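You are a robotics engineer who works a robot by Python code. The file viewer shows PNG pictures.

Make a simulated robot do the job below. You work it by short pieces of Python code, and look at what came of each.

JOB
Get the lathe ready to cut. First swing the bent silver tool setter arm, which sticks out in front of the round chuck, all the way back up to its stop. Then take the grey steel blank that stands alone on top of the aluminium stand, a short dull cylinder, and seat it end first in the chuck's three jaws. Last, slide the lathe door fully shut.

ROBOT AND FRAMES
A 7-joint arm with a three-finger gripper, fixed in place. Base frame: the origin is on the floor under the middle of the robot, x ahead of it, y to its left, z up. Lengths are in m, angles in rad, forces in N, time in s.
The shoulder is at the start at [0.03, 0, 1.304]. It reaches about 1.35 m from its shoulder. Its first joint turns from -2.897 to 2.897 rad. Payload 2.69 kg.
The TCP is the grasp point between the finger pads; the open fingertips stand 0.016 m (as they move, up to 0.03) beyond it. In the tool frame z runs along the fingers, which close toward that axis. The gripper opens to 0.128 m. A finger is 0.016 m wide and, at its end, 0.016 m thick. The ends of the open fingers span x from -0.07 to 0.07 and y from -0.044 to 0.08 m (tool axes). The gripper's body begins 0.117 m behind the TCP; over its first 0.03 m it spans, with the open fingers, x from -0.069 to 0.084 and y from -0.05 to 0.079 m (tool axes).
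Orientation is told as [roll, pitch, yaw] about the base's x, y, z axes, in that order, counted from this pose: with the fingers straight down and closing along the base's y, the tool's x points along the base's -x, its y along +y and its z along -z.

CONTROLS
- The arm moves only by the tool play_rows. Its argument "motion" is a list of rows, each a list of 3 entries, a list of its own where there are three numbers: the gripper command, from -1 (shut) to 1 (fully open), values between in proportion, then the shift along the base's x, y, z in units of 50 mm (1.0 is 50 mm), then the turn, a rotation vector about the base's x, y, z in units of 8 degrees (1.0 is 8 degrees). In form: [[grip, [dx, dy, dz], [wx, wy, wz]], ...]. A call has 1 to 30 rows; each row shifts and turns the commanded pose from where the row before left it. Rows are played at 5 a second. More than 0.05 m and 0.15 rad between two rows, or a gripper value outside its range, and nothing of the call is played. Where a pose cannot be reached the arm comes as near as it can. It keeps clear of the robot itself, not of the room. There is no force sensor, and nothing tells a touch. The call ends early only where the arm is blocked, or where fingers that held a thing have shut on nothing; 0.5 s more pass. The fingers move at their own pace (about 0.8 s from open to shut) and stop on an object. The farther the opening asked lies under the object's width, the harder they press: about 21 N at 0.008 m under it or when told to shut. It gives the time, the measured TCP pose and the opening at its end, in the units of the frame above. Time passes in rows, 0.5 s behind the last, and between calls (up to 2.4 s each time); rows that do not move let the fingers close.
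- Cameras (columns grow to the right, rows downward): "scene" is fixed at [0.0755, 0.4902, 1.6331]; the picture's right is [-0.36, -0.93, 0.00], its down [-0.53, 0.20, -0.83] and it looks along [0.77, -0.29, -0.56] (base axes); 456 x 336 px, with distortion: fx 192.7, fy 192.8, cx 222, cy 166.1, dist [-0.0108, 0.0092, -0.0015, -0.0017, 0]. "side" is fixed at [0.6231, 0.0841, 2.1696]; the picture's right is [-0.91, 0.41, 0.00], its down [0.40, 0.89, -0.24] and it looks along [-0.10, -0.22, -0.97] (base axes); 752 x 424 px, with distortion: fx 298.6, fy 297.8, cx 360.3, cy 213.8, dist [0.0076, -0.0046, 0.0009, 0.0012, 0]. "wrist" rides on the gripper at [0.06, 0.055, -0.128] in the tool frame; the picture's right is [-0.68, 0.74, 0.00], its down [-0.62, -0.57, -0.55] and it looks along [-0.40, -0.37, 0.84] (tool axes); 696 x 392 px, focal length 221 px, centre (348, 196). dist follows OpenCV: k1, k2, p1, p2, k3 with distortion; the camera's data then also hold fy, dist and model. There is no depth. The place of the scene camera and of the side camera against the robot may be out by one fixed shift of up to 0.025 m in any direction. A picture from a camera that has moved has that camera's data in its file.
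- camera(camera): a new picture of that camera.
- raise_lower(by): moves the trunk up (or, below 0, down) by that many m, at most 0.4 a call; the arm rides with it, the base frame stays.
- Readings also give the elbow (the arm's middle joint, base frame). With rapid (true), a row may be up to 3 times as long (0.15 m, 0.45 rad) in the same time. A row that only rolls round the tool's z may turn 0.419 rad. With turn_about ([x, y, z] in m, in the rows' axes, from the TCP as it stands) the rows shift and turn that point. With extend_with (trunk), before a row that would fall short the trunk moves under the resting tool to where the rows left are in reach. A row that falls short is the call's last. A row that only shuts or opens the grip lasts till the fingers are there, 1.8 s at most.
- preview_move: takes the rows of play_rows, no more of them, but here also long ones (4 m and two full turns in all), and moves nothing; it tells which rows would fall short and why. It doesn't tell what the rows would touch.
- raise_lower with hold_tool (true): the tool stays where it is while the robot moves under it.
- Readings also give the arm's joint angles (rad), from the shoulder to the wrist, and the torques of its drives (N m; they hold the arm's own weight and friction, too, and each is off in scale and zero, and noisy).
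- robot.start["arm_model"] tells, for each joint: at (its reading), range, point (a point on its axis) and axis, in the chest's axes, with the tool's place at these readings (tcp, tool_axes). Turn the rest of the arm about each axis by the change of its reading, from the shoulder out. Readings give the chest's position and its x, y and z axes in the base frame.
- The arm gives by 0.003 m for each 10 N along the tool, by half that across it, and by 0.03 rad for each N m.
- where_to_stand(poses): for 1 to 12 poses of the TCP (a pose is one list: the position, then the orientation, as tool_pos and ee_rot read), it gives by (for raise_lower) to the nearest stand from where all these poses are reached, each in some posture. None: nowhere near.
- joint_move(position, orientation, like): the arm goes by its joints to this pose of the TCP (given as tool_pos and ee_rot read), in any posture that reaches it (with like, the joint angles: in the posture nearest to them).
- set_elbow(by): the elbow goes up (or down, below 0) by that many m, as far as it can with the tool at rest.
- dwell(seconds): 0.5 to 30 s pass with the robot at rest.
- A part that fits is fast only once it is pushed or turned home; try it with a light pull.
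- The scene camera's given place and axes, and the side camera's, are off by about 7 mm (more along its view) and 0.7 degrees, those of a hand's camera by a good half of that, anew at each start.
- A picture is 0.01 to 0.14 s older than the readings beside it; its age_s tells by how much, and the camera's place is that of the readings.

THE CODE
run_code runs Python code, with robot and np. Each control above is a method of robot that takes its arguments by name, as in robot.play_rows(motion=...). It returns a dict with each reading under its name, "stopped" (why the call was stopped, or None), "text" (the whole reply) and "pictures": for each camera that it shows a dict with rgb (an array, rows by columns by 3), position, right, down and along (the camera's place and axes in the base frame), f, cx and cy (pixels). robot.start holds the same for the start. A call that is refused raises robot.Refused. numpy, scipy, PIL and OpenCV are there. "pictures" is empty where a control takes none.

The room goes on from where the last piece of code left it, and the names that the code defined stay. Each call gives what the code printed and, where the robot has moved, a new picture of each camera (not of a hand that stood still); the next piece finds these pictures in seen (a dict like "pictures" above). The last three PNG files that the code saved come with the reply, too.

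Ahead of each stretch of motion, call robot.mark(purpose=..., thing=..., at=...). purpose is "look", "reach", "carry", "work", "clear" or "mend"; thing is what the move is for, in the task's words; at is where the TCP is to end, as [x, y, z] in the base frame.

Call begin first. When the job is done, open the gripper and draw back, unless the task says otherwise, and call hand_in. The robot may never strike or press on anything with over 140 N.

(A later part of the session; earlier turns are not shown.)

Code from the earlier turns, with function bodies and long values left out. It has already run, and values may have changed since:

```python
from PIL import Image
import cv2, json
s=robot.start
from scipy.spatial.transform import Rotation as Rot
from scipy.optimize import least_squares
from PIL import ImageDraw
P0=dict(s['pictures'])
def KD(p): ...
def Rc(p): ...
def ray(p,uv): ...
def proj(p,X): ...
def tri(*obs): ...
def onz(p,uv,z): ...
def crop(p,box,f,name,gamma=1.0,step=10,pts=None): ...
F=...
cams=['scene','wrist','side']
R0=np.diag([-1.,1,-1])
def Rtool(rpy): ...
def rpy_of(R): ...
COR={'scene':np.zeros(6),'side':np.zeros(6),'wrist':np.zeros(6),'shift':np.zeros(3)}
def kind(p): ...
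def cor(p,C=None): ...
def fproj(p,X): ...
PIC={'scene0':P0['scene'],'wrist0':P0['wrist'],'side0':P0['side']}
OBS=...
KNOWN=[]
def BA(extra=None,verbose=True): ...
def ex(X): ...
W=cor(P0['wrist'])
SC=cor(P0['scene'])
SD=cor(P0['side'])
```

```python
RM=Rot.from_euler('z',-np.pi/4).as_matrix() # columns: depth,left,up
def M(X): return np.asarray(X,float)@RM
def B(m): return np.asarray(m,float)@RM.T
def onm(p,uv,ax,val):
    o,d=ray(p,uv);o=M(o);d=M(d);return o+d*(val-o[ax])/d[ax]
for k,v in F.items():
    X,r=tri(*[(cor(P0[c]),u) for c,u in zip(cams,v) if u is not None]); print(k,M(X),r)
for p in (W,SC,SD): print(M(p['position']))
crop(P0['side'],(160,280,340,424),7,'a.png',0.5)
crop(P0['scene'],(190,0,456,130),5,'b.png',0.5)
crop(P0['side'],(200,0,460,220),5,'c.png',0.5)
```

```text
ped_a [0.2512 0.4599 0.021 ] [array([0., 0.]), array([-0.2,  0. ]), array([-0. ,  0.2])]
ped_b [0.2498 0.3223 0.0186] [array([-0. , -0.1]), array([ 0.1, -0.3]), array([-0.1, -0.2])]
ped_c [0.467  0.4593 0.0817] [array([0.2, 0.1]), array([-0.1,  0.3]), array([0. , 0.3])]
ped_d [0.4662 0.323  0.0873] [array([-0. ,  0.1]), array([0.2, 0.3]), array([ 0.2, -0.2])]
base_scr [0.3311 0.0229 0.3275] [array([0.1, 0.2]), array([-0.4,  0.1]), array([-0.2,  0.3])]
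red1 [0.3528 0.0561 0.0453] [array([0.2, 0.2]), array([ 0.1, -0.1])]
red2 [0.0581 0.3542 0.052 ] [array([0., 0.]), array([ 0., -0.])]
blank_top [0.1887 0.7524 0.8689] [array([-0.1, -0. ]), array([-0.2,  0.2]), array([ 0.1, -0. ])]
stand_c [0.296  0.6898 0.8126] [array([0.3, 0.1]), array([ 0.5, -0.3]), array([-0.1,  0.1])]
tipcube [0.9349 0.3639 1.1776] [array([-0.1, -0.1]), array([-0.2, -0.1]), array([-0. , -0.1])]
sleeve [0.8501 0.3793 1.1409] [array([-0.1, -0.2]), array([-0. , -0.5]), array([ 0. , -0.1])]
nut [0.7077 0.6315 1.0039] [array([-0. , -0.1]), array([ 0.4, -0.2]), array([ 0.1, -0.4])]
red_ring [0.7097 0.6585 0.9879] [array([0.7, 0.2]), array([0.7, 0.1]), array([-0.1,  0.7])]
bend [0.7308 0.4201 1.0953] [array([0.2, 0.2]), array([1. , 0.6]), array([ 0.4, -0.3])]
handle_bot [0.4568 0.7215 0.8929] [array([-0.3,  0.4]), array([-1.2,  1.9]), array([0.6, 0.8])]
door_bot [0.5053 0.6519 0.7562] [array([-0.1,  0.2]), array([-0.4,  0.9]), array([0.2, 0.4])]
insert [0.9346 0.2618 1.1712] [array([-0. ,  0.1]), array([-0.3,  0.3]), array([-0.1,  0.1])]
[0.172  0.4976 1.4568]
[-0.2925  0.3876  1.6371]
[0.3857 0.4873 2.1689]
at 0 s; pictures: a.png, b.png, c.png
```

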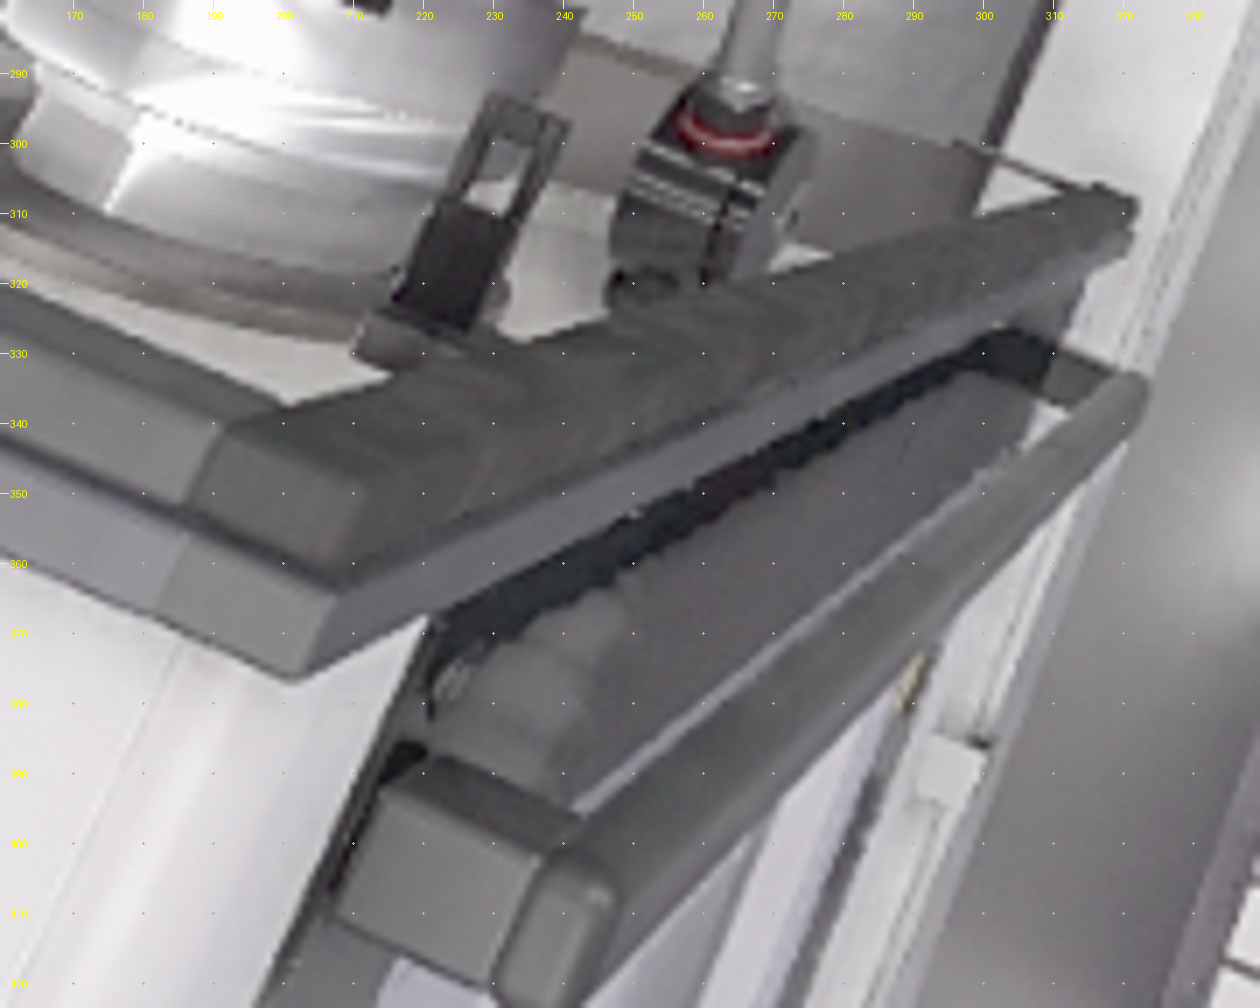

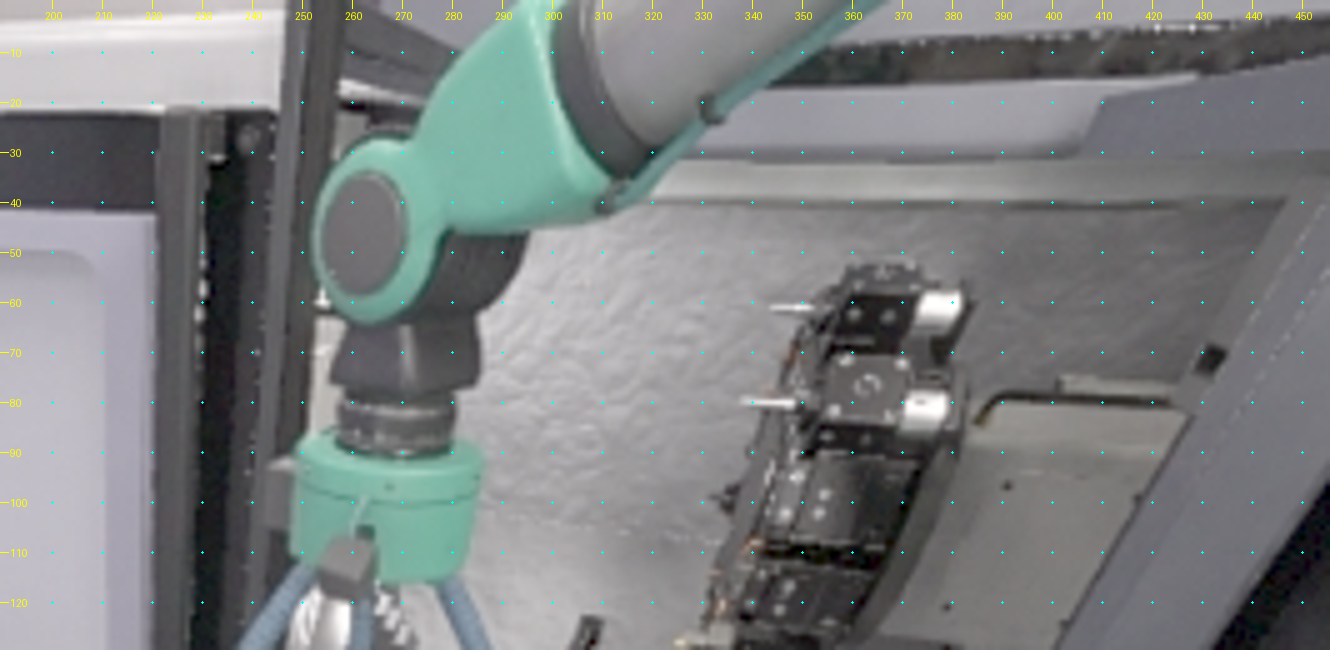

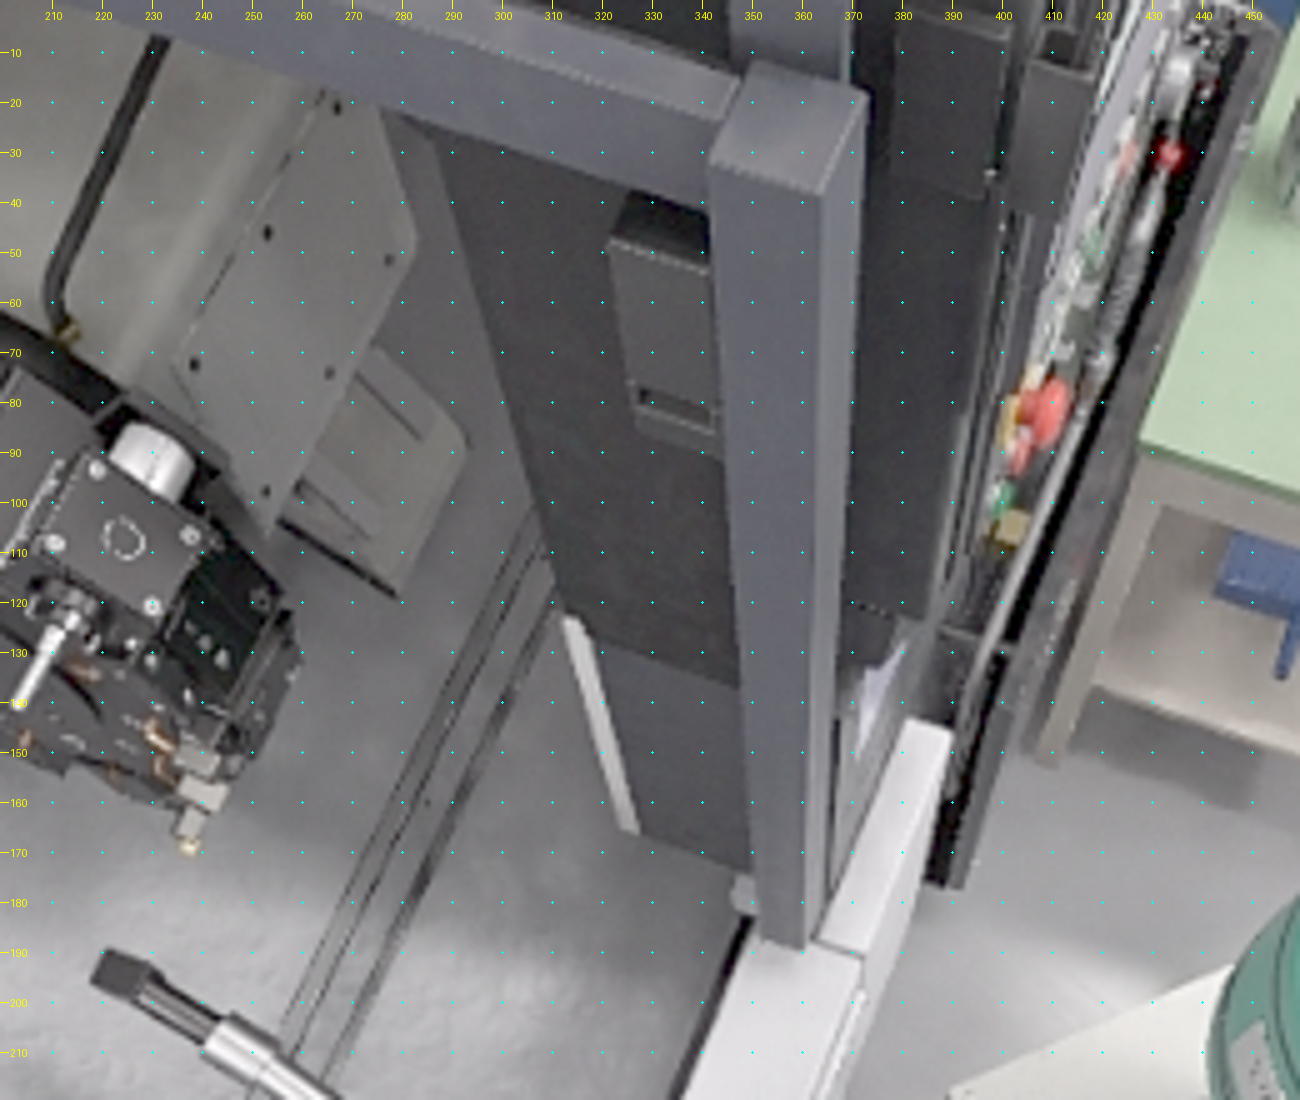

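```python
def T(*o):
    X,r=tri(*o); return M(X),[x.tolist() for x in r]
print('handle top',T((SC,(225.5,21.5)),(SD,(241,414))))
print('post bottom',T((SC,(347.5,239.5)),(SD,(360,189.5))))
print('post top',onm(SD,(363.5,38),0,0.505))
print('door top',onm(SD,(207,363),0,0.505),onm(SD,(191,340),1,0.645))
print('tool1',T((SC,(338,80)),(SD,(203,140))),'tool2',T((SC,(343.5,61)),(SD,(148.5,108))))
print('sill inner',onm(SD,(348,190),2,0.75),onm(SD,(302,302),2,.75),onm(W,(235,182.5),2,.75),onm(SC,(241,197),2,.75))
for z in (1.25,1.3,1.35): print('bracket',z,[onm(SD,u,2,z) for u in [(229.5,293),(241,297),(210,331),(222,309)]])
print('bracket sc',[onm(SC,u,0,.72) for u in [(243,92),(248,92),(244,105)]])
for z in (1.0,1.05,1.1): print('chuck',z,[onm(SD,u,2,z) for u in [(176,254),(244,279),(160,282),(211,254)]])
print('chuck dot',T((SC,(252,137.7)),(W,(396.3,302))))
print('hub',[onm(SD,u,2,.99) for u in [(248,311),(261,317),(270,313),(276,298),(257,292)]])
print('handle stand', onm(SD,(214,392),2,1.6),onm(SD,(237,402),2,1.6),onm(SD,(207,410),2,1.6),onm(SD,(247,408),2,1.6))
```

```text
handle top (array([0.4839, 0.7229, 1.6662]), [[0.2, 0.1], [-0.1, 0.6]])
post bottom (array([0.549 , 0.0315, 0.7278]), [[-2.0, -0.4], [0.8, -1.6]])
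post top [0.505  0.1549 1.805 ]
door top [0.505  0.615  1.8321] [0.587  0.645  1.7025]
tool1 (array([0.9093, 0.28  , 1.4398]), [[-0.0, 0.0], [0.0, -0.0]]) tool2 (array([1.0212, 0.2725, 1.5144]), [[0.1, -0.0], [-0.1, 0.2]])
sill inner [0.6022 0.0714 0.75  ] [0.6034 0.6459 0.75  ] [0.5967 0.1002 0.75  ] [0.5985 0.6481 0.75  ]
bracket 1.25 [array([0.738 , 0.6423, 1.25  ]), array([0.7011, 0.6406, 1.25  ]), array([0.7427, 0.7573, 1.25  ]), array([0.7381, 0.6908, 1.25  ])]
bracket 1.3 [array([0.7189, 0.6339, 1.3   ]), array([0.6839, 0.6323, 1.3   ]), array([0.7233, 0.7426, 1.3   ]), array([0.7189, 0.6798, 1.3   ])]
bracket 1.35 [array([0.6997, 0.6255, 1.35  ]), array([0.6668, 0.624 , 1.35  ]), array([0.7039, 0.7279, 1.35  ]), array([0.6997, 0.6687, 1.35  ])]
bracket sc [array([0.72  , 0.7206, 1.3762]), array([0.72  , 0.6932, 1.3792]), array([0.72  , 0.7102, 1.309 ])]
chuck 1.0 [array([1.0944, 0.6258, 1.    ]), array([0.8055, 0.6186, 1.    ]), array([1.0991, 0.7411, 1.    ]), array([0.9674, 0.5779, 1.    ])]
chuck 1.05 [array([1.0641, 0.6199, 1.05  ]), array([0.7876, 0.613 , 1.05  ]), array([1.0685, 0.7303, 1.05  ]), array([0.9425, 0.574 , 1.05  ])]
chuck 1.1 [array([1.0338, 0.614 , 1.1   ]), array([0.7696, 0.6073, 1.1   ]), array([1.038 , 0.7194, 1.1   ]), array([0.9176, 0.5702, 1.1   ])]
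chuck dot (array([0.7351, 0.652 , 1.1172]), [[-0.2, -0.1], [-0.5, -0.1]])
hub [array([0.7433, 0.7205, 0.99  ]), array([0.6885, 0.7227, 0.99  ]), array([0.6631, 0.6979, 0.99  ]), array([0.6646, 0.6405, 0.99  ]), array([0.7415, 0.646 , 0.99  ])]
handle stand [0.5549 0.7393 1.6   ] [0.5114 0.7392 1.6   ] [0.5533 0.7678 1.6   ] [0.4916 0.7414 1.6   ]
at 0 s; pictures: none, as the robot has not moved
```

```python
AM=s['arm_model'];Q0=np.array(AM['at']);AP=np.array(AM['point']);AA=np.array(AM['axis']);RNG=np.array(AM['range'])
ST=s
def fk(q,chest=None):
    chest=np.array(ST['chest position']) if chest is None else chest
    R=np.eye(3);t=np.zeros(3);pts=[]
    for i in range(7):
        pts.append(R@AP[i]+t+chest)
        Ri=Rot.from_rotvec(AA[i]/np.linalg.norm(AA[i])*(q[i]-Q0[i])).as_matrix()
        t=t+R@(AP[i]-Ri@AP[i]);R=R@Ri
    return R@np.array(AM['tcp'])+t+chest,R@np.array(AM['tool_axes']).T,np.array(pts)
def ik(p,R,q0,chest=None):
    def r(q):
        a,b,_=fk(q,chest);return np.r_[(a-p)*100,Rot.from_matrix(b@R.T).as_rotvec()*30,(q-q0)*.3]
    so=least_squares(r,np.clip(q0,RNG[:,0]+1e-3,RNG[:,1]-1e-3),bounds=(RNG[:,0],RNG[:,1]));return so.x,np.linalg.norm(so.fun[:3])/100
CAMANG=np.arctan2(.055,.06)
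def Rdir(yaw,down,roll=0):
    # lathe-frame yaw (deg from depth toward left), pitch down, roll 0 = camera on top, + = camera toward the right
    y,p=np.radians([yaw,down]);z=np.array([np.cos(y)*np.cos(p),np.sin(y)*np.cos(p),-np.sin(p)])
    up=np.array([np.cos(y)*np.sin(p),np.sin(y)*np.sin(p),np.cos(p)])
    R=np.c_[up,np.cross(z,up),z]@Rot.from_euler('z',np.radians(roll)-CAMANG).as_matrix()
    return RM@R
def cur(): return np.array(ST['tool_pos']),Rtool(ST['ee_rot'])
CMD=[*cur(),1.0]
from scipy.interpolate import CubicSpline,PchipInterpolator
from scipy.spatial.transform import RotationSpline,Slerp
def path(wps,v=0.04,w=0.13,start=None,ease=True):
    p0,Rs=start or CMD[:2]
    P=np.array([p0]+[a for a,b in wps]);RR=Rot.from_matrix([Rs]+[b for a,b in wps])
    seg=[max(np.linalg.norm(P[i+1]-P[i])/v,(RR[i+1]*RR[i].inv()).magnitude()/w,1e-3) for i in range(len(wps))]
    t=np.r_[0,np.cumsum(seg)];fp=PchipInterpolator(t,P);fr=Slerp(t,RR)
    tt=np.linspace(0,t[-1],400);pp=fp(tt);rr=fr(tt)
    ds=np.maximum(np.linalg.norm(np.diff(pp,axis=0),axis=1)/v,(rr[1:]*rr[:-1].inv()).magnitude()/w)+1e-9
    S=np.r_[0,np.cumsum(ds)];n=max(1,int(np.ceil(S[-1]-1e-4)))
    wt=np.ones(n)
    if ease and n>=3: wt=np.r_[.5,np.ones(n-1),.5]
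    u=np.clip(np.interp(np.cumsum(wt)/wt.sum()*S[-1],S,tt),0,t[-1])
    return [(fp(x),fr(x).as_matrix()) for x in u]
def rows(ps,g=None):
    p,R=CMD[:2];g=CMD[2] if g is None else g;gs=np.broadcast_to(g,len(ps));out=[]
    for (a,b),gg in zip(ps,gs):
        out.append([float(gg),((a-p)/.05).tolist(),(Rot.from_matrix(b@R.T).as_rotvec()/np.radians(8)).tolist()]);p,R=a,b
    return out
def sim(ps,q=None,every=1,chest=None):
    q=np.array(ST['joint angles']) if q is None else q
    for i,(a,b) in enumerate(ps):
        q,e=ik(a,b,q,chest);pts=fk(q,chest)[2]
        if i%every==0 or i==len(ps)-1: print(i,np.round(q,2),'tcp',np.round(M(a),3),'wr',np.round(M(pts[5]),2),'el',np.round(M(pts[3]),2),round(e,4))
    return q
def show():
    p,R=cur();print('t',ST['time_s'],'stopped',ST['stopped'],'M',M(p),'err',M(p-CMD[0]),'rot',M(Rot.from_matrix(R@CMD[1].T).as_rotvec()),'gap',ST['finger_gap']);print(' q',ST['joint angles'],'tau',ST['joint torques'],'elbow',M(ST['elbow']),'chest',ST['chest position'][2])
def play(ps,g=None,**k):
    global ST
    r=rows(ps,g);ST=robot.play_rows(motion=r,**k);CMD[:]=[ps[-1][0],ps[-1][1],r[-1][0]];show()
    if ST['stopped']: print(ST['text'])
for roll in (0,-40):
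    ps=path([(B([.53,.40,1.15]),Rdir(52,22,roll))]);print(len(ps));sim(ps,every=2)
    print(robot.preview_move(motion=rows(ps))['text'])
```

```text
20
0 [-0.3  -0.04  0.19  2.    0.04  0.97  0.33] tcp [0.26  0.497 1.325] wr [0.27 0.49 1.6 ] el [0.06 0.09 1.85] 0.0
2 [-0.18 -0.07  0.22  2.05  0.21  0.84  0.3 ] tcp [0.29  0.487 1.306] wr [0.31 0.44 1.58] el [0.06 0.08 1.85] 0.0
4 [-0.06 -0.09  0.26  2.1   0.43  0.72  0.22] tcp [0.319 0.476 1.287] wr [0.34 0.38 1.55] el [0.06 0.07 1.84] 0.0
6 [ 0.05 -0.12  0.33  2.13  0.71  0.63  0.09] tcp [0.348 0.466 1.268] wr [0.37 0.34 1.52] el [0.07 0.07 1.84] 0.0
8 [ 0.14 -0.15  0.44  2.13  1.05  0.59 -0.1 ] tcp [0.377 0.455 1.249] wr [0.38 0.29 1.48] el [0.08 0.07 1.83] 0.0
10 [ 0.22 -0.2   0.59  2.11  1.39  0.59 -0.28] tcp [0.406 0.445 1.23 ] wr [0.39 0.25 1.43] el [0.1  0.07 1.81] 0.0
12 [ 0.29 -0.24  0.75  2.07  1.71  0.63 -0.42] tcp [0.435 0.434 1.211] wr [0.39 0.22 1.39] el [0.11 0.07 1.79] 0.0
14 [ 0.32 -0.27  0.88  2.03  2.01  0.7  -0.52] tcp [0.464 0.424 1.193] wr [0.38 0.2  1.34] el [0.13 0.08 1.77] 0.0
16 [ 0.34 -0.26  0.99  1.99  2.28  0.78 -0.56] tcp [0.494 0.413 1.174] wr [0.38 0.19 1.3 ] el [0.15 0.08 1.75] 0.0
18 [ 0.33 -0.24  1.07  1.95  2.54  0.86 -0.56] tcp [0.523 0.403 1.155] wr [0.37 0.19 1.26] el [0.17 0.1  1.72] 0.0
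19 [ 0.32 -0.23  1.09  1.94  2.6   0.88 -0.55] tcp [0.53 0.4  1.15] wr [0.37 0.2  1.25] el [0.18 0.1  1.72] 0.0
every row is in reach
16
0 [-0.3  -0.05  0.19  2.01  0.03  0.95  0.33] tcp [0.262 0.496 1.324] wr [0.26 0.48 1.6 ] el [0.05 0.09 1.85] 0.0
2 [-0.18 -0.1   0.24  2.08  0.19  0.75  0.28] tcp [0.299 0.483 1.3  ] wr [0.3  0.42 1.57] el [0.05 0.07 1.85] 0.0
4 [-0.06 -0.14  0.3   2.14  0.44  0.56  0.13] tcp [0.336 0.47  1.276] wr [0.33 0.36 1.53] el [0.06 0.06 1.84] 0.0
6 [ 0.06 -0.22  0.47  2.13  0.87  0.44 -0.19] tcp [0.373 0.457 1.252] wr [0.35 0.31 1.49] el [0.06 0.06 1.83] 0.0
8 [ 0.16 -0.38  0.8   2.01  1.34  0.43 -0.53] tcp [0.41  0.443 1.228] wr [0.36 0.27 1.44] el [0.06 0.05 1.79] 0.0
10 [ 0.24 -0.54  1.11  1.88  1.73  0.48 -0.77] tcp [0.447 0.43  1.204] wr [0.37 0.23 1.38] el [0.06 0.05 1.75] 0.0
12 [ 0.29 -0.64  1.36  1.78  2.07  0.56 -0.93] tcp [0.484 0.417 1.18 ] wr [0.37 0.21 1.33] el [0.07 0.05 1.7 ] 0.0
14 [ 0.32 -0.68  1.54  1.68  2.39  0.66 -1.04] tcp [0.521 0.403 1.156] wr [0.37 0.2  1.27] el [0.08 0.05 1.66] 0.0
15 [ 0.32 -0.68  1.58  1.65  2.46  0.69 -1.06] tcp [0.53 0.4  1.15] wr [0.37 0.2  1.25] el [0.09 0.05 1.65] 0.0
every row is in reach
at 0 s; pictures: scene, wrist, side
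```

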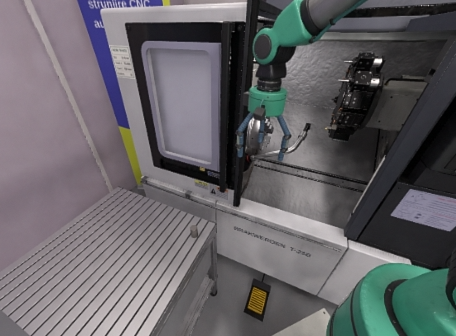

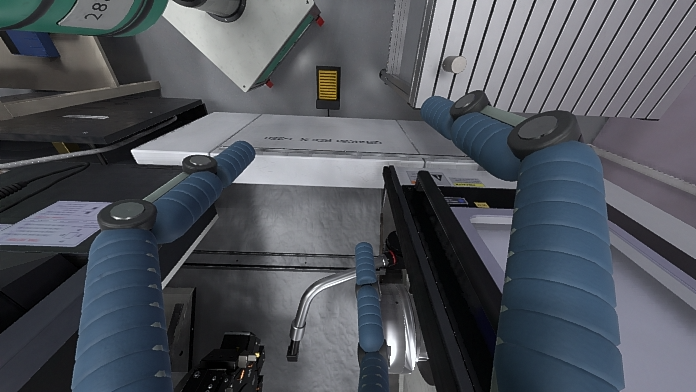

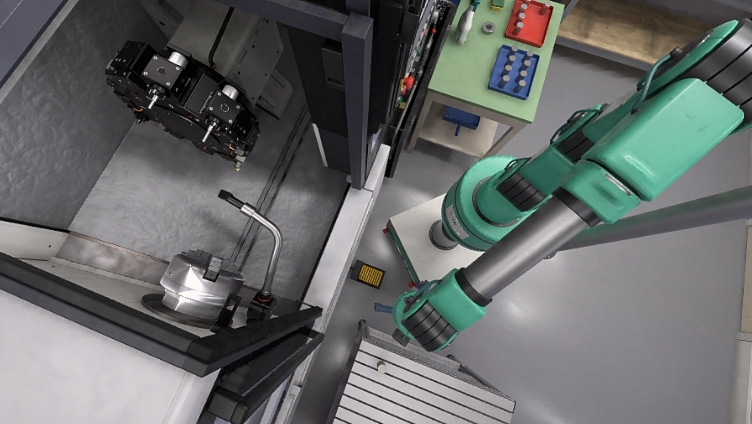

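```python
tgt=B([.57,.40,1.08])
robot.mark(purpose='reach',thing='tool setter arm',at=B([.72,.49,1.02]).tolist())
ps=path([(tgt,Rdir(50,15,0))],w=0.135)
play(ps,np.interp(np.arange(len(ps)),[0,4,14],[1,1,-1]))
```

```text
t 4.5 stopped None M [0.5713 0.4002 1.0806] err [0.0013 0.0002 0.0006] rot [-0.0022 -0.0046 -0.0039] gap 0.0024
 q [0.356, 0.047, 1.115, 1.813, 2.676, 1.161, -0.67] tau [-1.0, -37.23, -23.25, -5.44, 0.06, 2.04, 0.01] elbow [0.2757 0.1397 1.6473] chest 1.3049
at 4 s; pictures: scene, wrist, side
```

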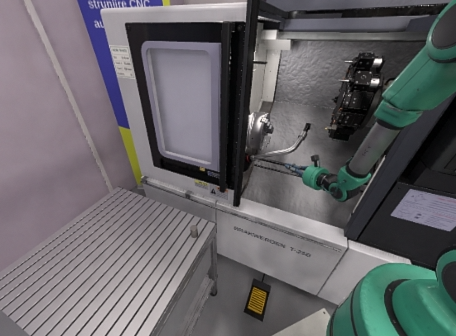

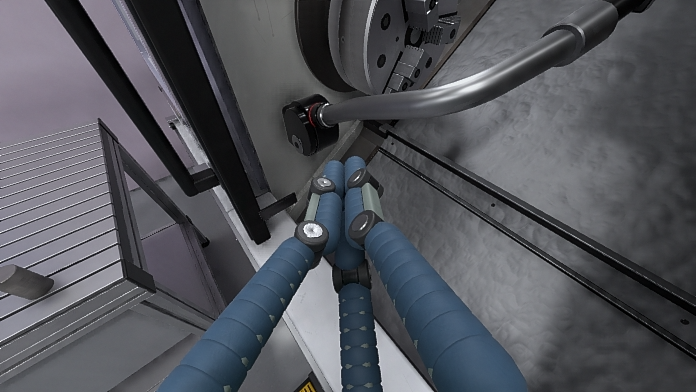

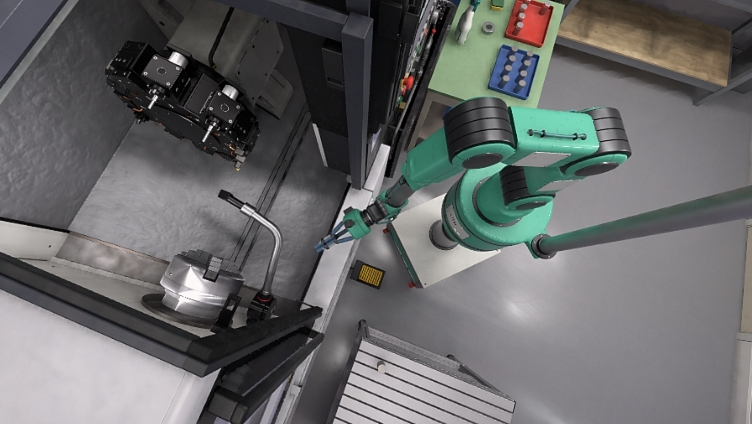

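```python
STS={0:s}
def keep(i):
    for c in cams:
        if c in seen: PIC[c+str(i)]=seen[c]
    STS[i]=ST
keep(1)
crop(PIC['wrist1'],(260,0,480,170),6,'a.png',0.55)
crop(PIC['scene1'],(220,10,340,190),7,'b.png',0.55)
crop(PIC['wrist1'],(0,90,320,330),4,'c.png',0.55,step=20)
```

```text
at 4 s; pictures: a.png, b.png, c.png
```

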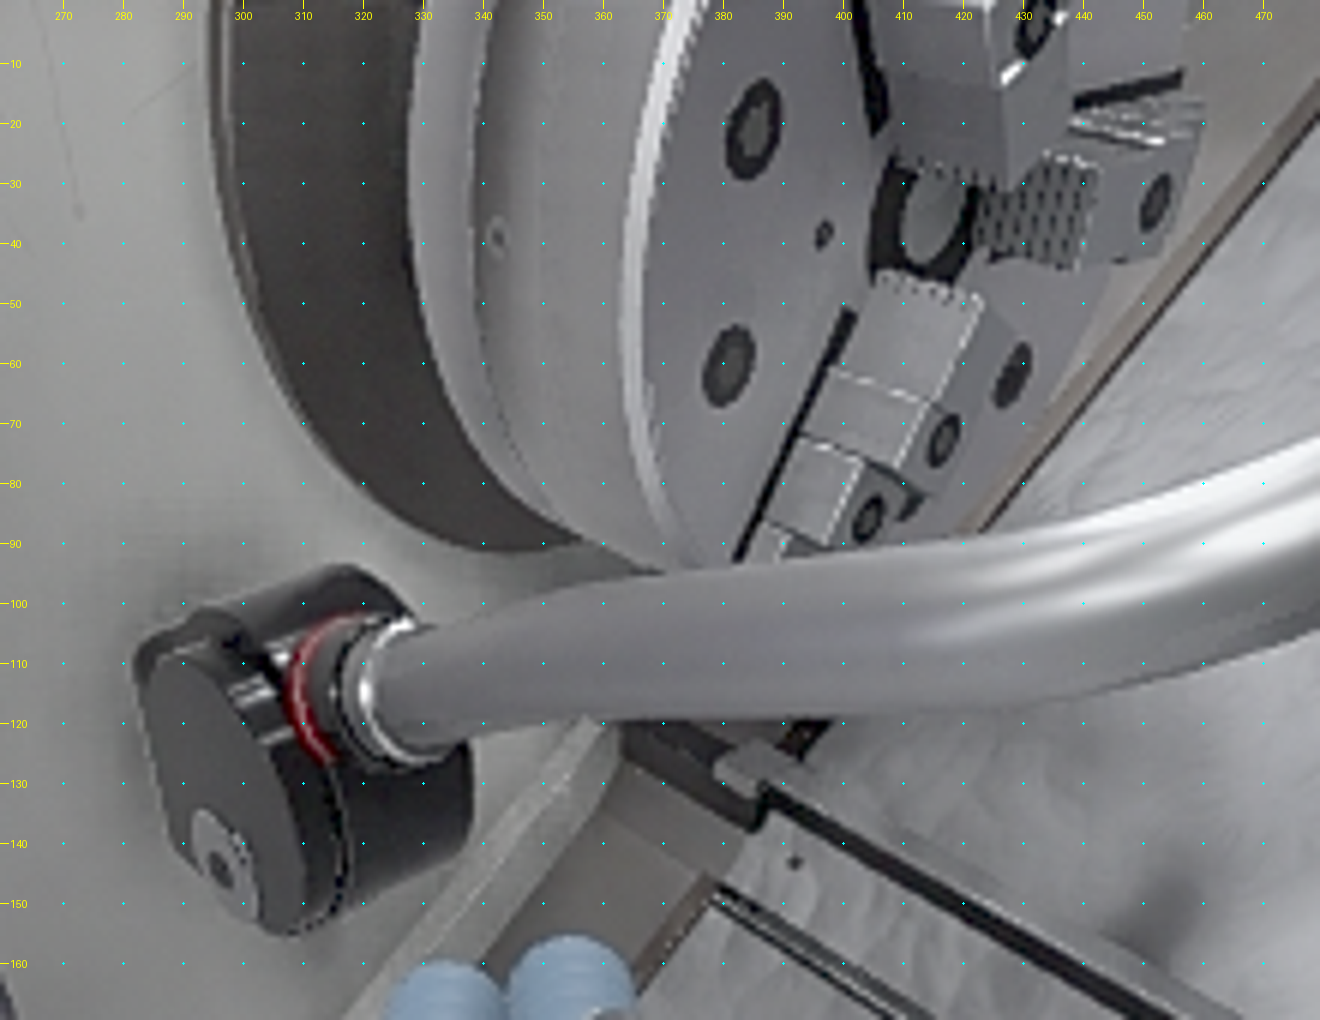

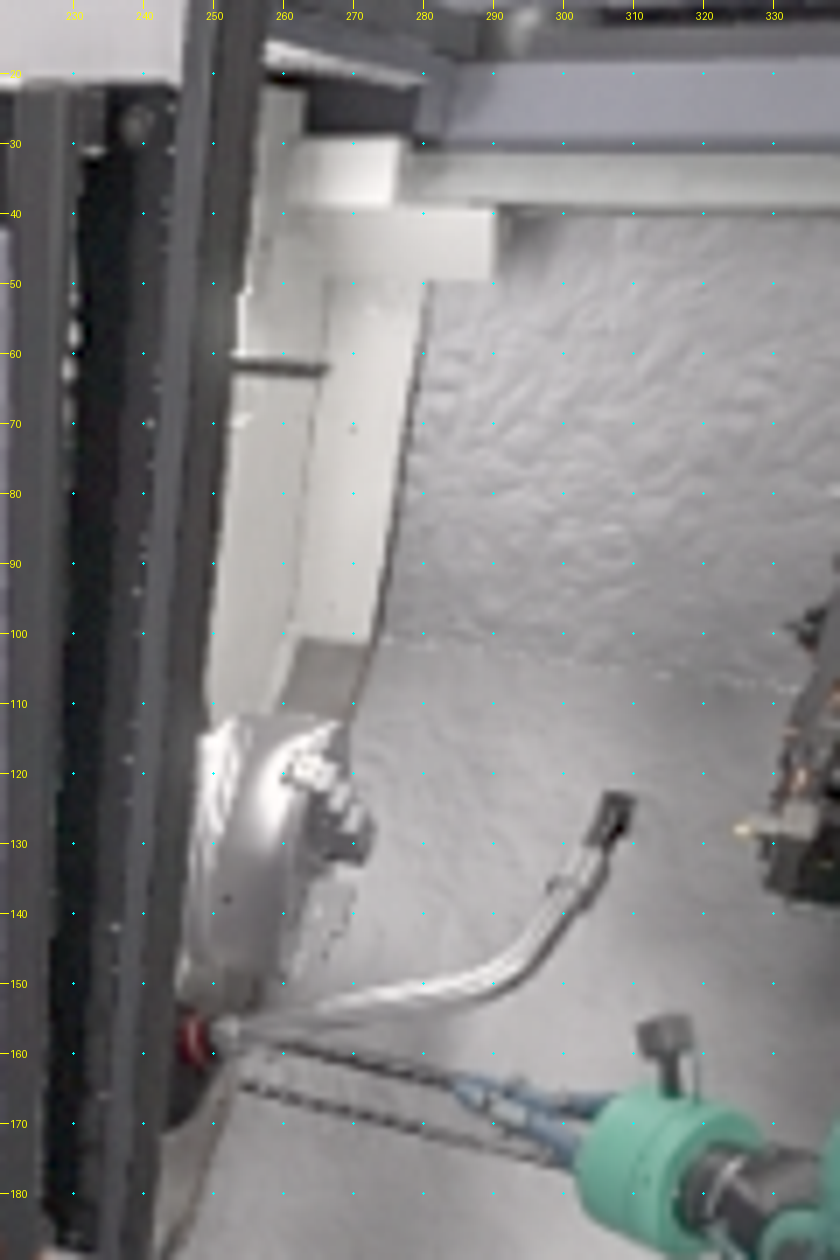

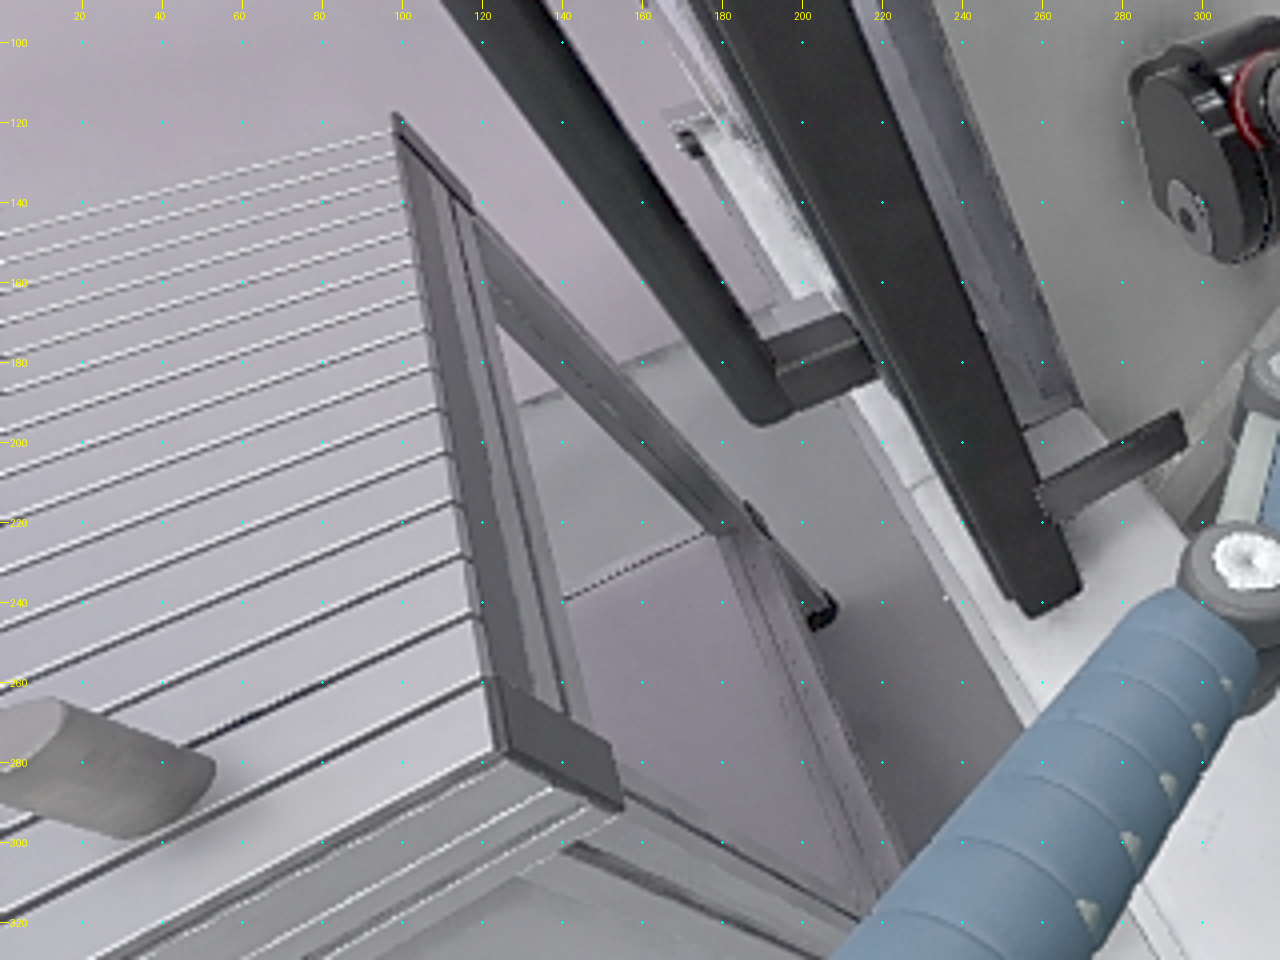

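```python
W1=cor(PIC['wrist1']);print(M(W1['position']))
print('key',T((SC,(266,62.3)),(SD,(235,295))))
print('screw',T((W1,(296,144)),(SD,(272.5,310))),[onm(W1,(296,144),0,d) for d in (.67,.68,.69)])
print('nut',T((W1,(327,114.5)),(SD,(265.5,291)),(W,(382,262)),(SC,(252,156.7))))
print('stand',T((W1,(123,277)),(SD,(362,339.5)),(W,(414.5,107.5))))
print('chuck dot',T((SC,(252,137.7)),(W,(396.3,302)),(W1,(342.3,39))))
print('sleeve',T((W1,(585,27)),(SD,(247.5,209.3)),(W,(296.7,331))))
print('screw on bed',T((W1,(493,204)),(SC,(297,170.8))), T((W1,(685,322)),(W,(305,262)),(SC,(297,170.8))))
# tube centreline: side px vs wrist1 polyline
pl=np.array([(330,114),(360,108),(400,105.5),(440,101),(480,88),(520,67),(555,47)],float)
pp=np.concatenate([np.linspace(a,b,40) for a,b in zip(pl[:-1],pl[1:])])
for u in [(268.3,282),(271.2,270),(274,258),(276.8,246),(277.5,238),(273,228),(263,220),(254,214)]:
    best=min((np.abs(np.array(T((SD,u),(W1,v))[1])).sum(),tuple(v)) for v in pp)
    print(u,best,T((SD,u),(W1,best[1]))[0])
print('fingertip',T((SC,(284.5,165)),(SD,(314,249.5))), M(cur()[0]+cur()[1][:,2]*.028))
print('door edge',[onm(W1,u,1,.645) for u in [(257,243),(269,236),(212,90),(180,90),(293,192),(297,201)]])
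print('chuck c',[onm(W1,(413.5,37),1,l) for l in (.61,.62)])
```

```text
[0.5043 0.3203 1.1917]
key (array([0.6173, 0.5939, 1.5329]), [[-0.1, -0.0], [0.0, -0.2]])
screw (array([0.678 , 0.6987, 0.9071]), [[0.0, -0.0], [0.0, 0.0]]) [array([0.67  , 0.6814, 0.9201]), array([0.68  , 0.7032, 0.9037]), array([0.69  , 0.725 , 0.8873])]
nut (array([0.7147, 0.6296, 0.9961]), [[-1.3, -2.5], [-0.8, -0.6], [0.6, -1.0], [0.5, 0.5]])
stand (array([0.2975, 0.6913, 0.8023]), [[-1.0, 0.4], [-0.6, -0.1], [-0.1, -0.5]])
chuck dot (array([0.784 , 0.6651, 1.0894]), [[-0.3, 0.4], [-0.5, 0.5], [0.2, -0.9]])
sleeve (array([0.8515, 0.3778, 1.1407]), [[-4.5, -0.6], [-0.1, -0.7], [-0.5, -0.4]])
screw on bed (array([0.9415, 0.3492, 0.8241]), [[-0.2, -0.5], [0.1, 0.1]]) (array([0.4246, 0.3917, 1.2225]), [[761.0, 111.0], [-34.8, -14.5], [-3.4, -13.0]])
(268.3, 282) (np.float64(0.1), (np.float64(336.15384615384613), np.float64(112.76923076923077))) [0.7116 0.5951 1.0096]
(271.2, 270) (np.float64(0.1), (np.float64(355.38461538461536), np.float64(108.92307692307692))) [0.7129 0.5493 1.0339]
(274, 258) (np.float64(0.0), (np.float64(380.5128205128205), np.float64(106.71794871794872))) [0.7161 0.5046 1.0534]
(276.8, 246) (np.float64(0.30000000000000004), (np.float64(412.3076923076923), np.float64(104.11538461538461))) [0.7193 0.4605 1.0724]
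(277.5, 238) (np.float64(0.1), (np.float64(438.97435897435895), np.float64(101.11538461538461))) [0.7256 0.4332 1.084 ]
(273, 228) (np.float64(0.1), (np.float64(482.05128205128204), np.float64(86.92307692307692))) [0.7509 0.4064 1.1003]
(263, 220) (np.float64(0.1), (np.float64(521.7948717948718), np.float64(65.97435897435898))) [0.7924 0.3934 1.1138]
(254, 214) (np.float64(0.2), (np.float64(550.5128205128206), np.float64(49.56410256410257))) [0.8283 0.3856 1.1234]
fingertip (array([0.5854, 0.4257, 1.0764]), [[0.2, 0.0], [-0.1, 0.3]]) [0.5888 0.4209 1.0734]
door edge [array([0.5103, 0.645 , 0.7436]), array([0.5397, 0.645 , 0.7426]), array([0.5566, 0.645 , 1.0718]), array([0.5245, 0.645 , 1.0804]), array([0.6236, 0.645 , 0.836 ]), array([0.6272, 0.645 , 0.8028])]
chuck c [array([0.9045, 0.61  , 1.0835]), array([0.9183, 0.62  , 1.0797])]
at 4 s; pictures: none, as the robot has not moved
```

```python
def rect(p,ax,val,r0,r1,res=0.0004,gamma=.55,step=.02):
    o=[i for i in range(3) if i!=ax]
    a=np.arange(r0[0],r0[1],res*np.sign(r0[1]-r0[0]));b=np.arange(r1[0],r1[1],res*np.sign(r1[1]-r1[0]))
    A,Bb=np.meshgrid(a,b);X=np.zeros(A.shape+(3,));X[...,ax]=val;X[...,o[0]]=A;X[...,o[1]]=Bb
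    uv=fproj(p,B(X.reshape(-1,3))).reshape(A.shape+(2,)).astype(np.float32)
    im=cv2.remap(p['rgb'],uv[...,0],uv[...,1],cv2.INTER_CUBIC)
    im=Image.fromarray(((im/255.)**gamma*255).astype(np.uint8));d=ImageDraw.Draw(im)
    for x in np.arange(np.ceil(min(r0)/step)*step,max(r0),step):
        U=abs(x-r0[0])/res;d.text((U-10,2),'%.2f'%x,fill=(255,255,0))
        for y in np.arange(np.ceil(min(r1)/step)*step,max(r1),step):
            V=abs(y-r1[0])/res;d.text((2,V-5),'%.2f'%y,fill=(255,255,0));d.ellipse([U-1,V-1,U+1,V+1],fill=(0,255,255))
    return im
def hcat(ims,name):
    o=Image.new('RGB',(sum(i.width for i in ims),max(i.height for i in ims)));x=0
    for i in ims:o.paste(i,(x,0));x+=i.width
    o.save(name)
hcat([rect(W1,0,.68,(.80,.60),(1.06,.84),.0003),rect(SD,0,.68,(.80,.60),(1.06,.84),.0003)],'a.png')
crop(PIC['side1'],(235,280,290,330),20,'b.png',0.45,step=5)
crop(P0['wrist'],(370,220,420,280),16,'c.png',0.45,step=5)
```

```text
at 4 s; pictures: a.png, b.png, c.png
```

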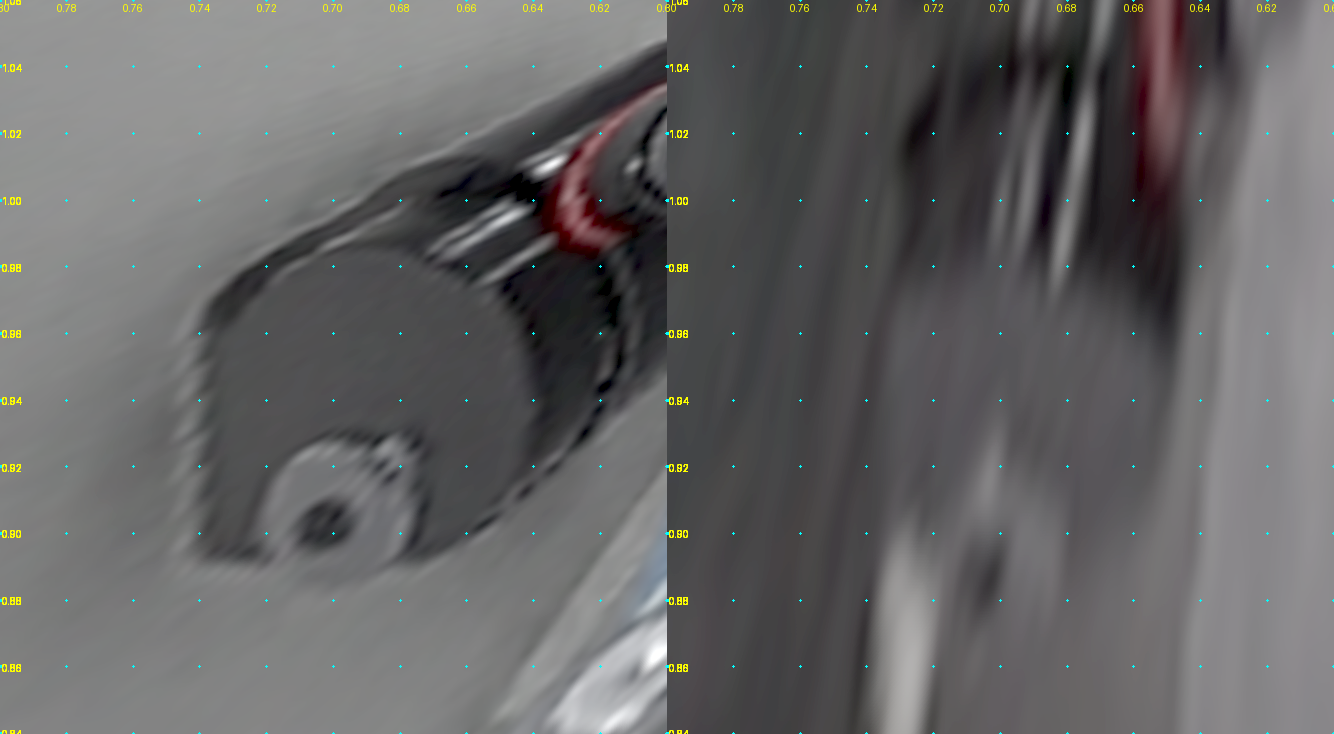

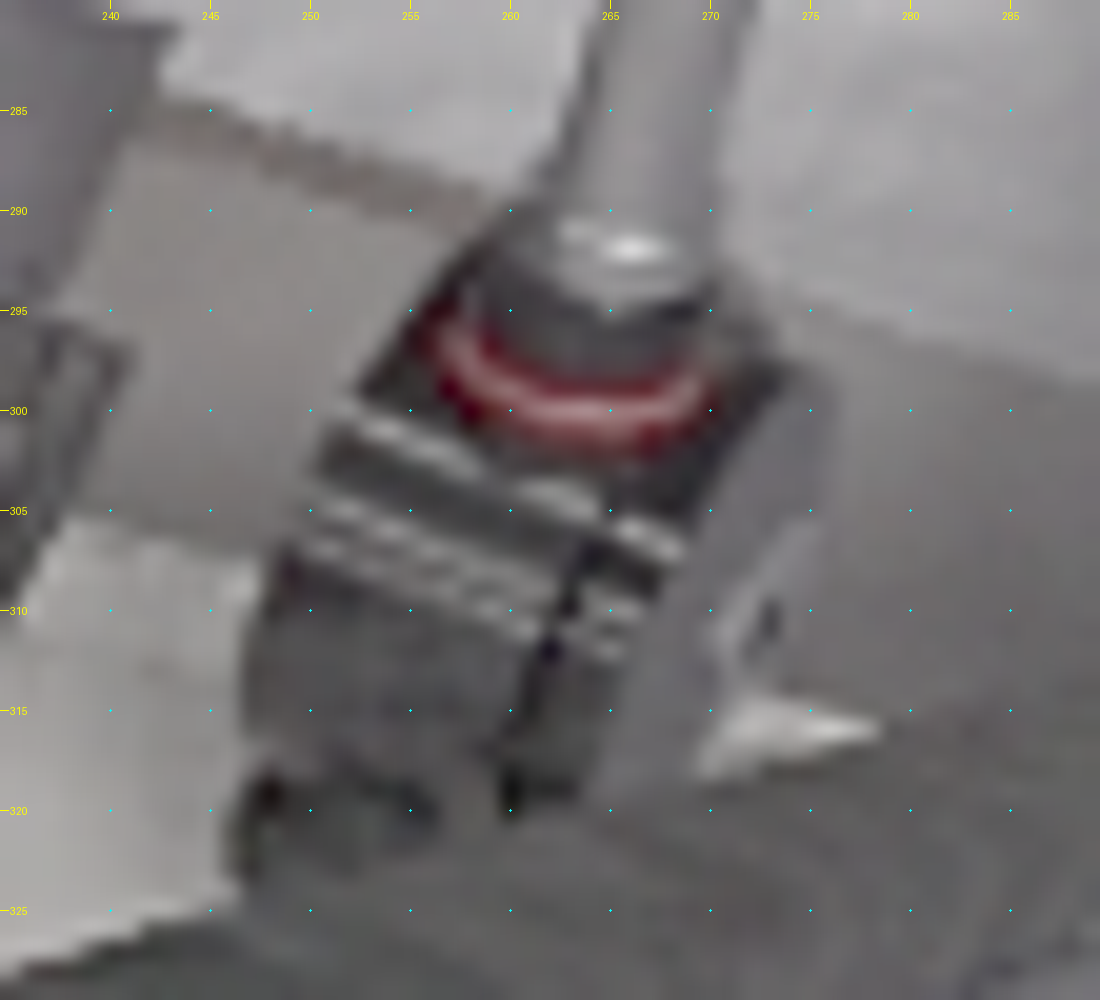

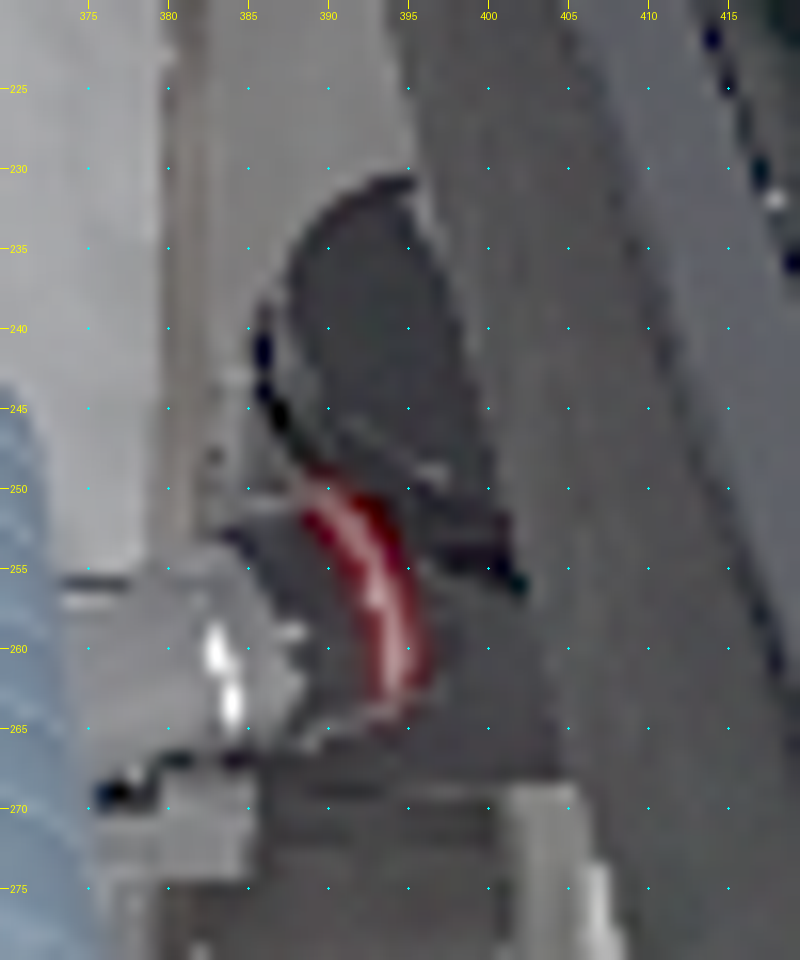

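```python
H=np.array([.718,.69,.937]);TP=np.array([.718,.467,1.069]);TD=np.array([.07,-.906,.423])
Rs=Rdir(50,15,0);u=M(Rs[:,2])
def push_pt(deg,off=.0325):
    Rr=Rot.from_rotvec([-np.radians(deg),0,0]).as_matrix()
    c=H+Rr@(TP-H);t=Rr@TD;n=np.cross(t,u);n/=np.linalg.norm(n)
    return c-n*off+u*.003
for a in (-4,0,20,44,55,60,65): print(a,push_pt(a))
ps=path([(B([.64,.425,1.035]),Rs),(B(push_pt(-3.5)),Rs)],v=.035)
sim(ps,every=3)
play(ps)
keepw=robot.camera(camera='wrist')['pictures']['wrist'];PIC['wrist2']=keepw;STS[2]=ST
Image.fromarray(keepw['rgb']).resize((1392,784),Image.LANCZOS).save('a.png')
if not ST['stopped'] and np.linalg.norm(cur()[0]-CMD[0])<.005:
    robot.mark(purpose='work',thing='tool setter arm',at=B(push_pt(58)).tolist())
    play([(B(push_pt(a)),Rs) for a in [-1,2,6,10,15,20,25,30,35,39,42,44]])
```

```text
-4 [0.721 0.449 1.022]
0 [0.7236 0.4558 1.0389]
20 [0.7346 0.5081 1.1153]
44 [0.7417 0.6016 1.1761]
55 [0.7434 0.6507 1.1891]
60 [0.744  0.6735 1.1918]
65 [0.7444 0.6964 1.1924]
0 [ 0.36  0.09  1.12  1.77  2.67  1.16 -0.67] tcp [0.582 0.405 1.069] wr [0.41 0.2  1.14] el [0.29 0.14 1.64] 0.0
3 [ 0.38  0.28  1.07  1.55  2.64  1.1  -0.62] tcp [0.672 0.435 1.029] wr [0.5  0.23 1.1 ] el [0.35 0.16 1.59] 0.0
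5 [ 0.39  0.36  1.02  1.45  2.61  1.04 -0.58] tcp [0.721 0.45  1.024] wr [0.55 0.24 1.1 ] el [0.37 0.17 1.57] 0.0
t 6.2 stopped None M [0.7222 0.4506 1.0271] err [0.0008 0.0009 0.003 ] rot [-0.0016  0.0034  0.0045] gap 0.0024
 q [0.389, 0.358, 1.025, 1.45, 2.595, 1.037, -0.576] tau [-1.44, -51.77, -25.87, -7.47, 0.03, 1.88, -0.04] elbow [0.3693 0.1666 1.57  ] chest 1.3049
t 8.9 stopped None M [0.7425 0.596  1.1715] err [ 0.0008 -0.0056 -0.0046] rot [-0.008   0.0076  0.0046] gap 0.0024
 q [0.194, 0.26, 0.876, 1.419, 2.728, 0.744, -0.508] tau [-11.8, -65.52, -36.5, -16.89, -0.85, 6.05, 0.2] elbow [0.302  0.2109 1.6455] chest 1.3053
at 9 s; pictures: scene, wrist, side, a.png
```

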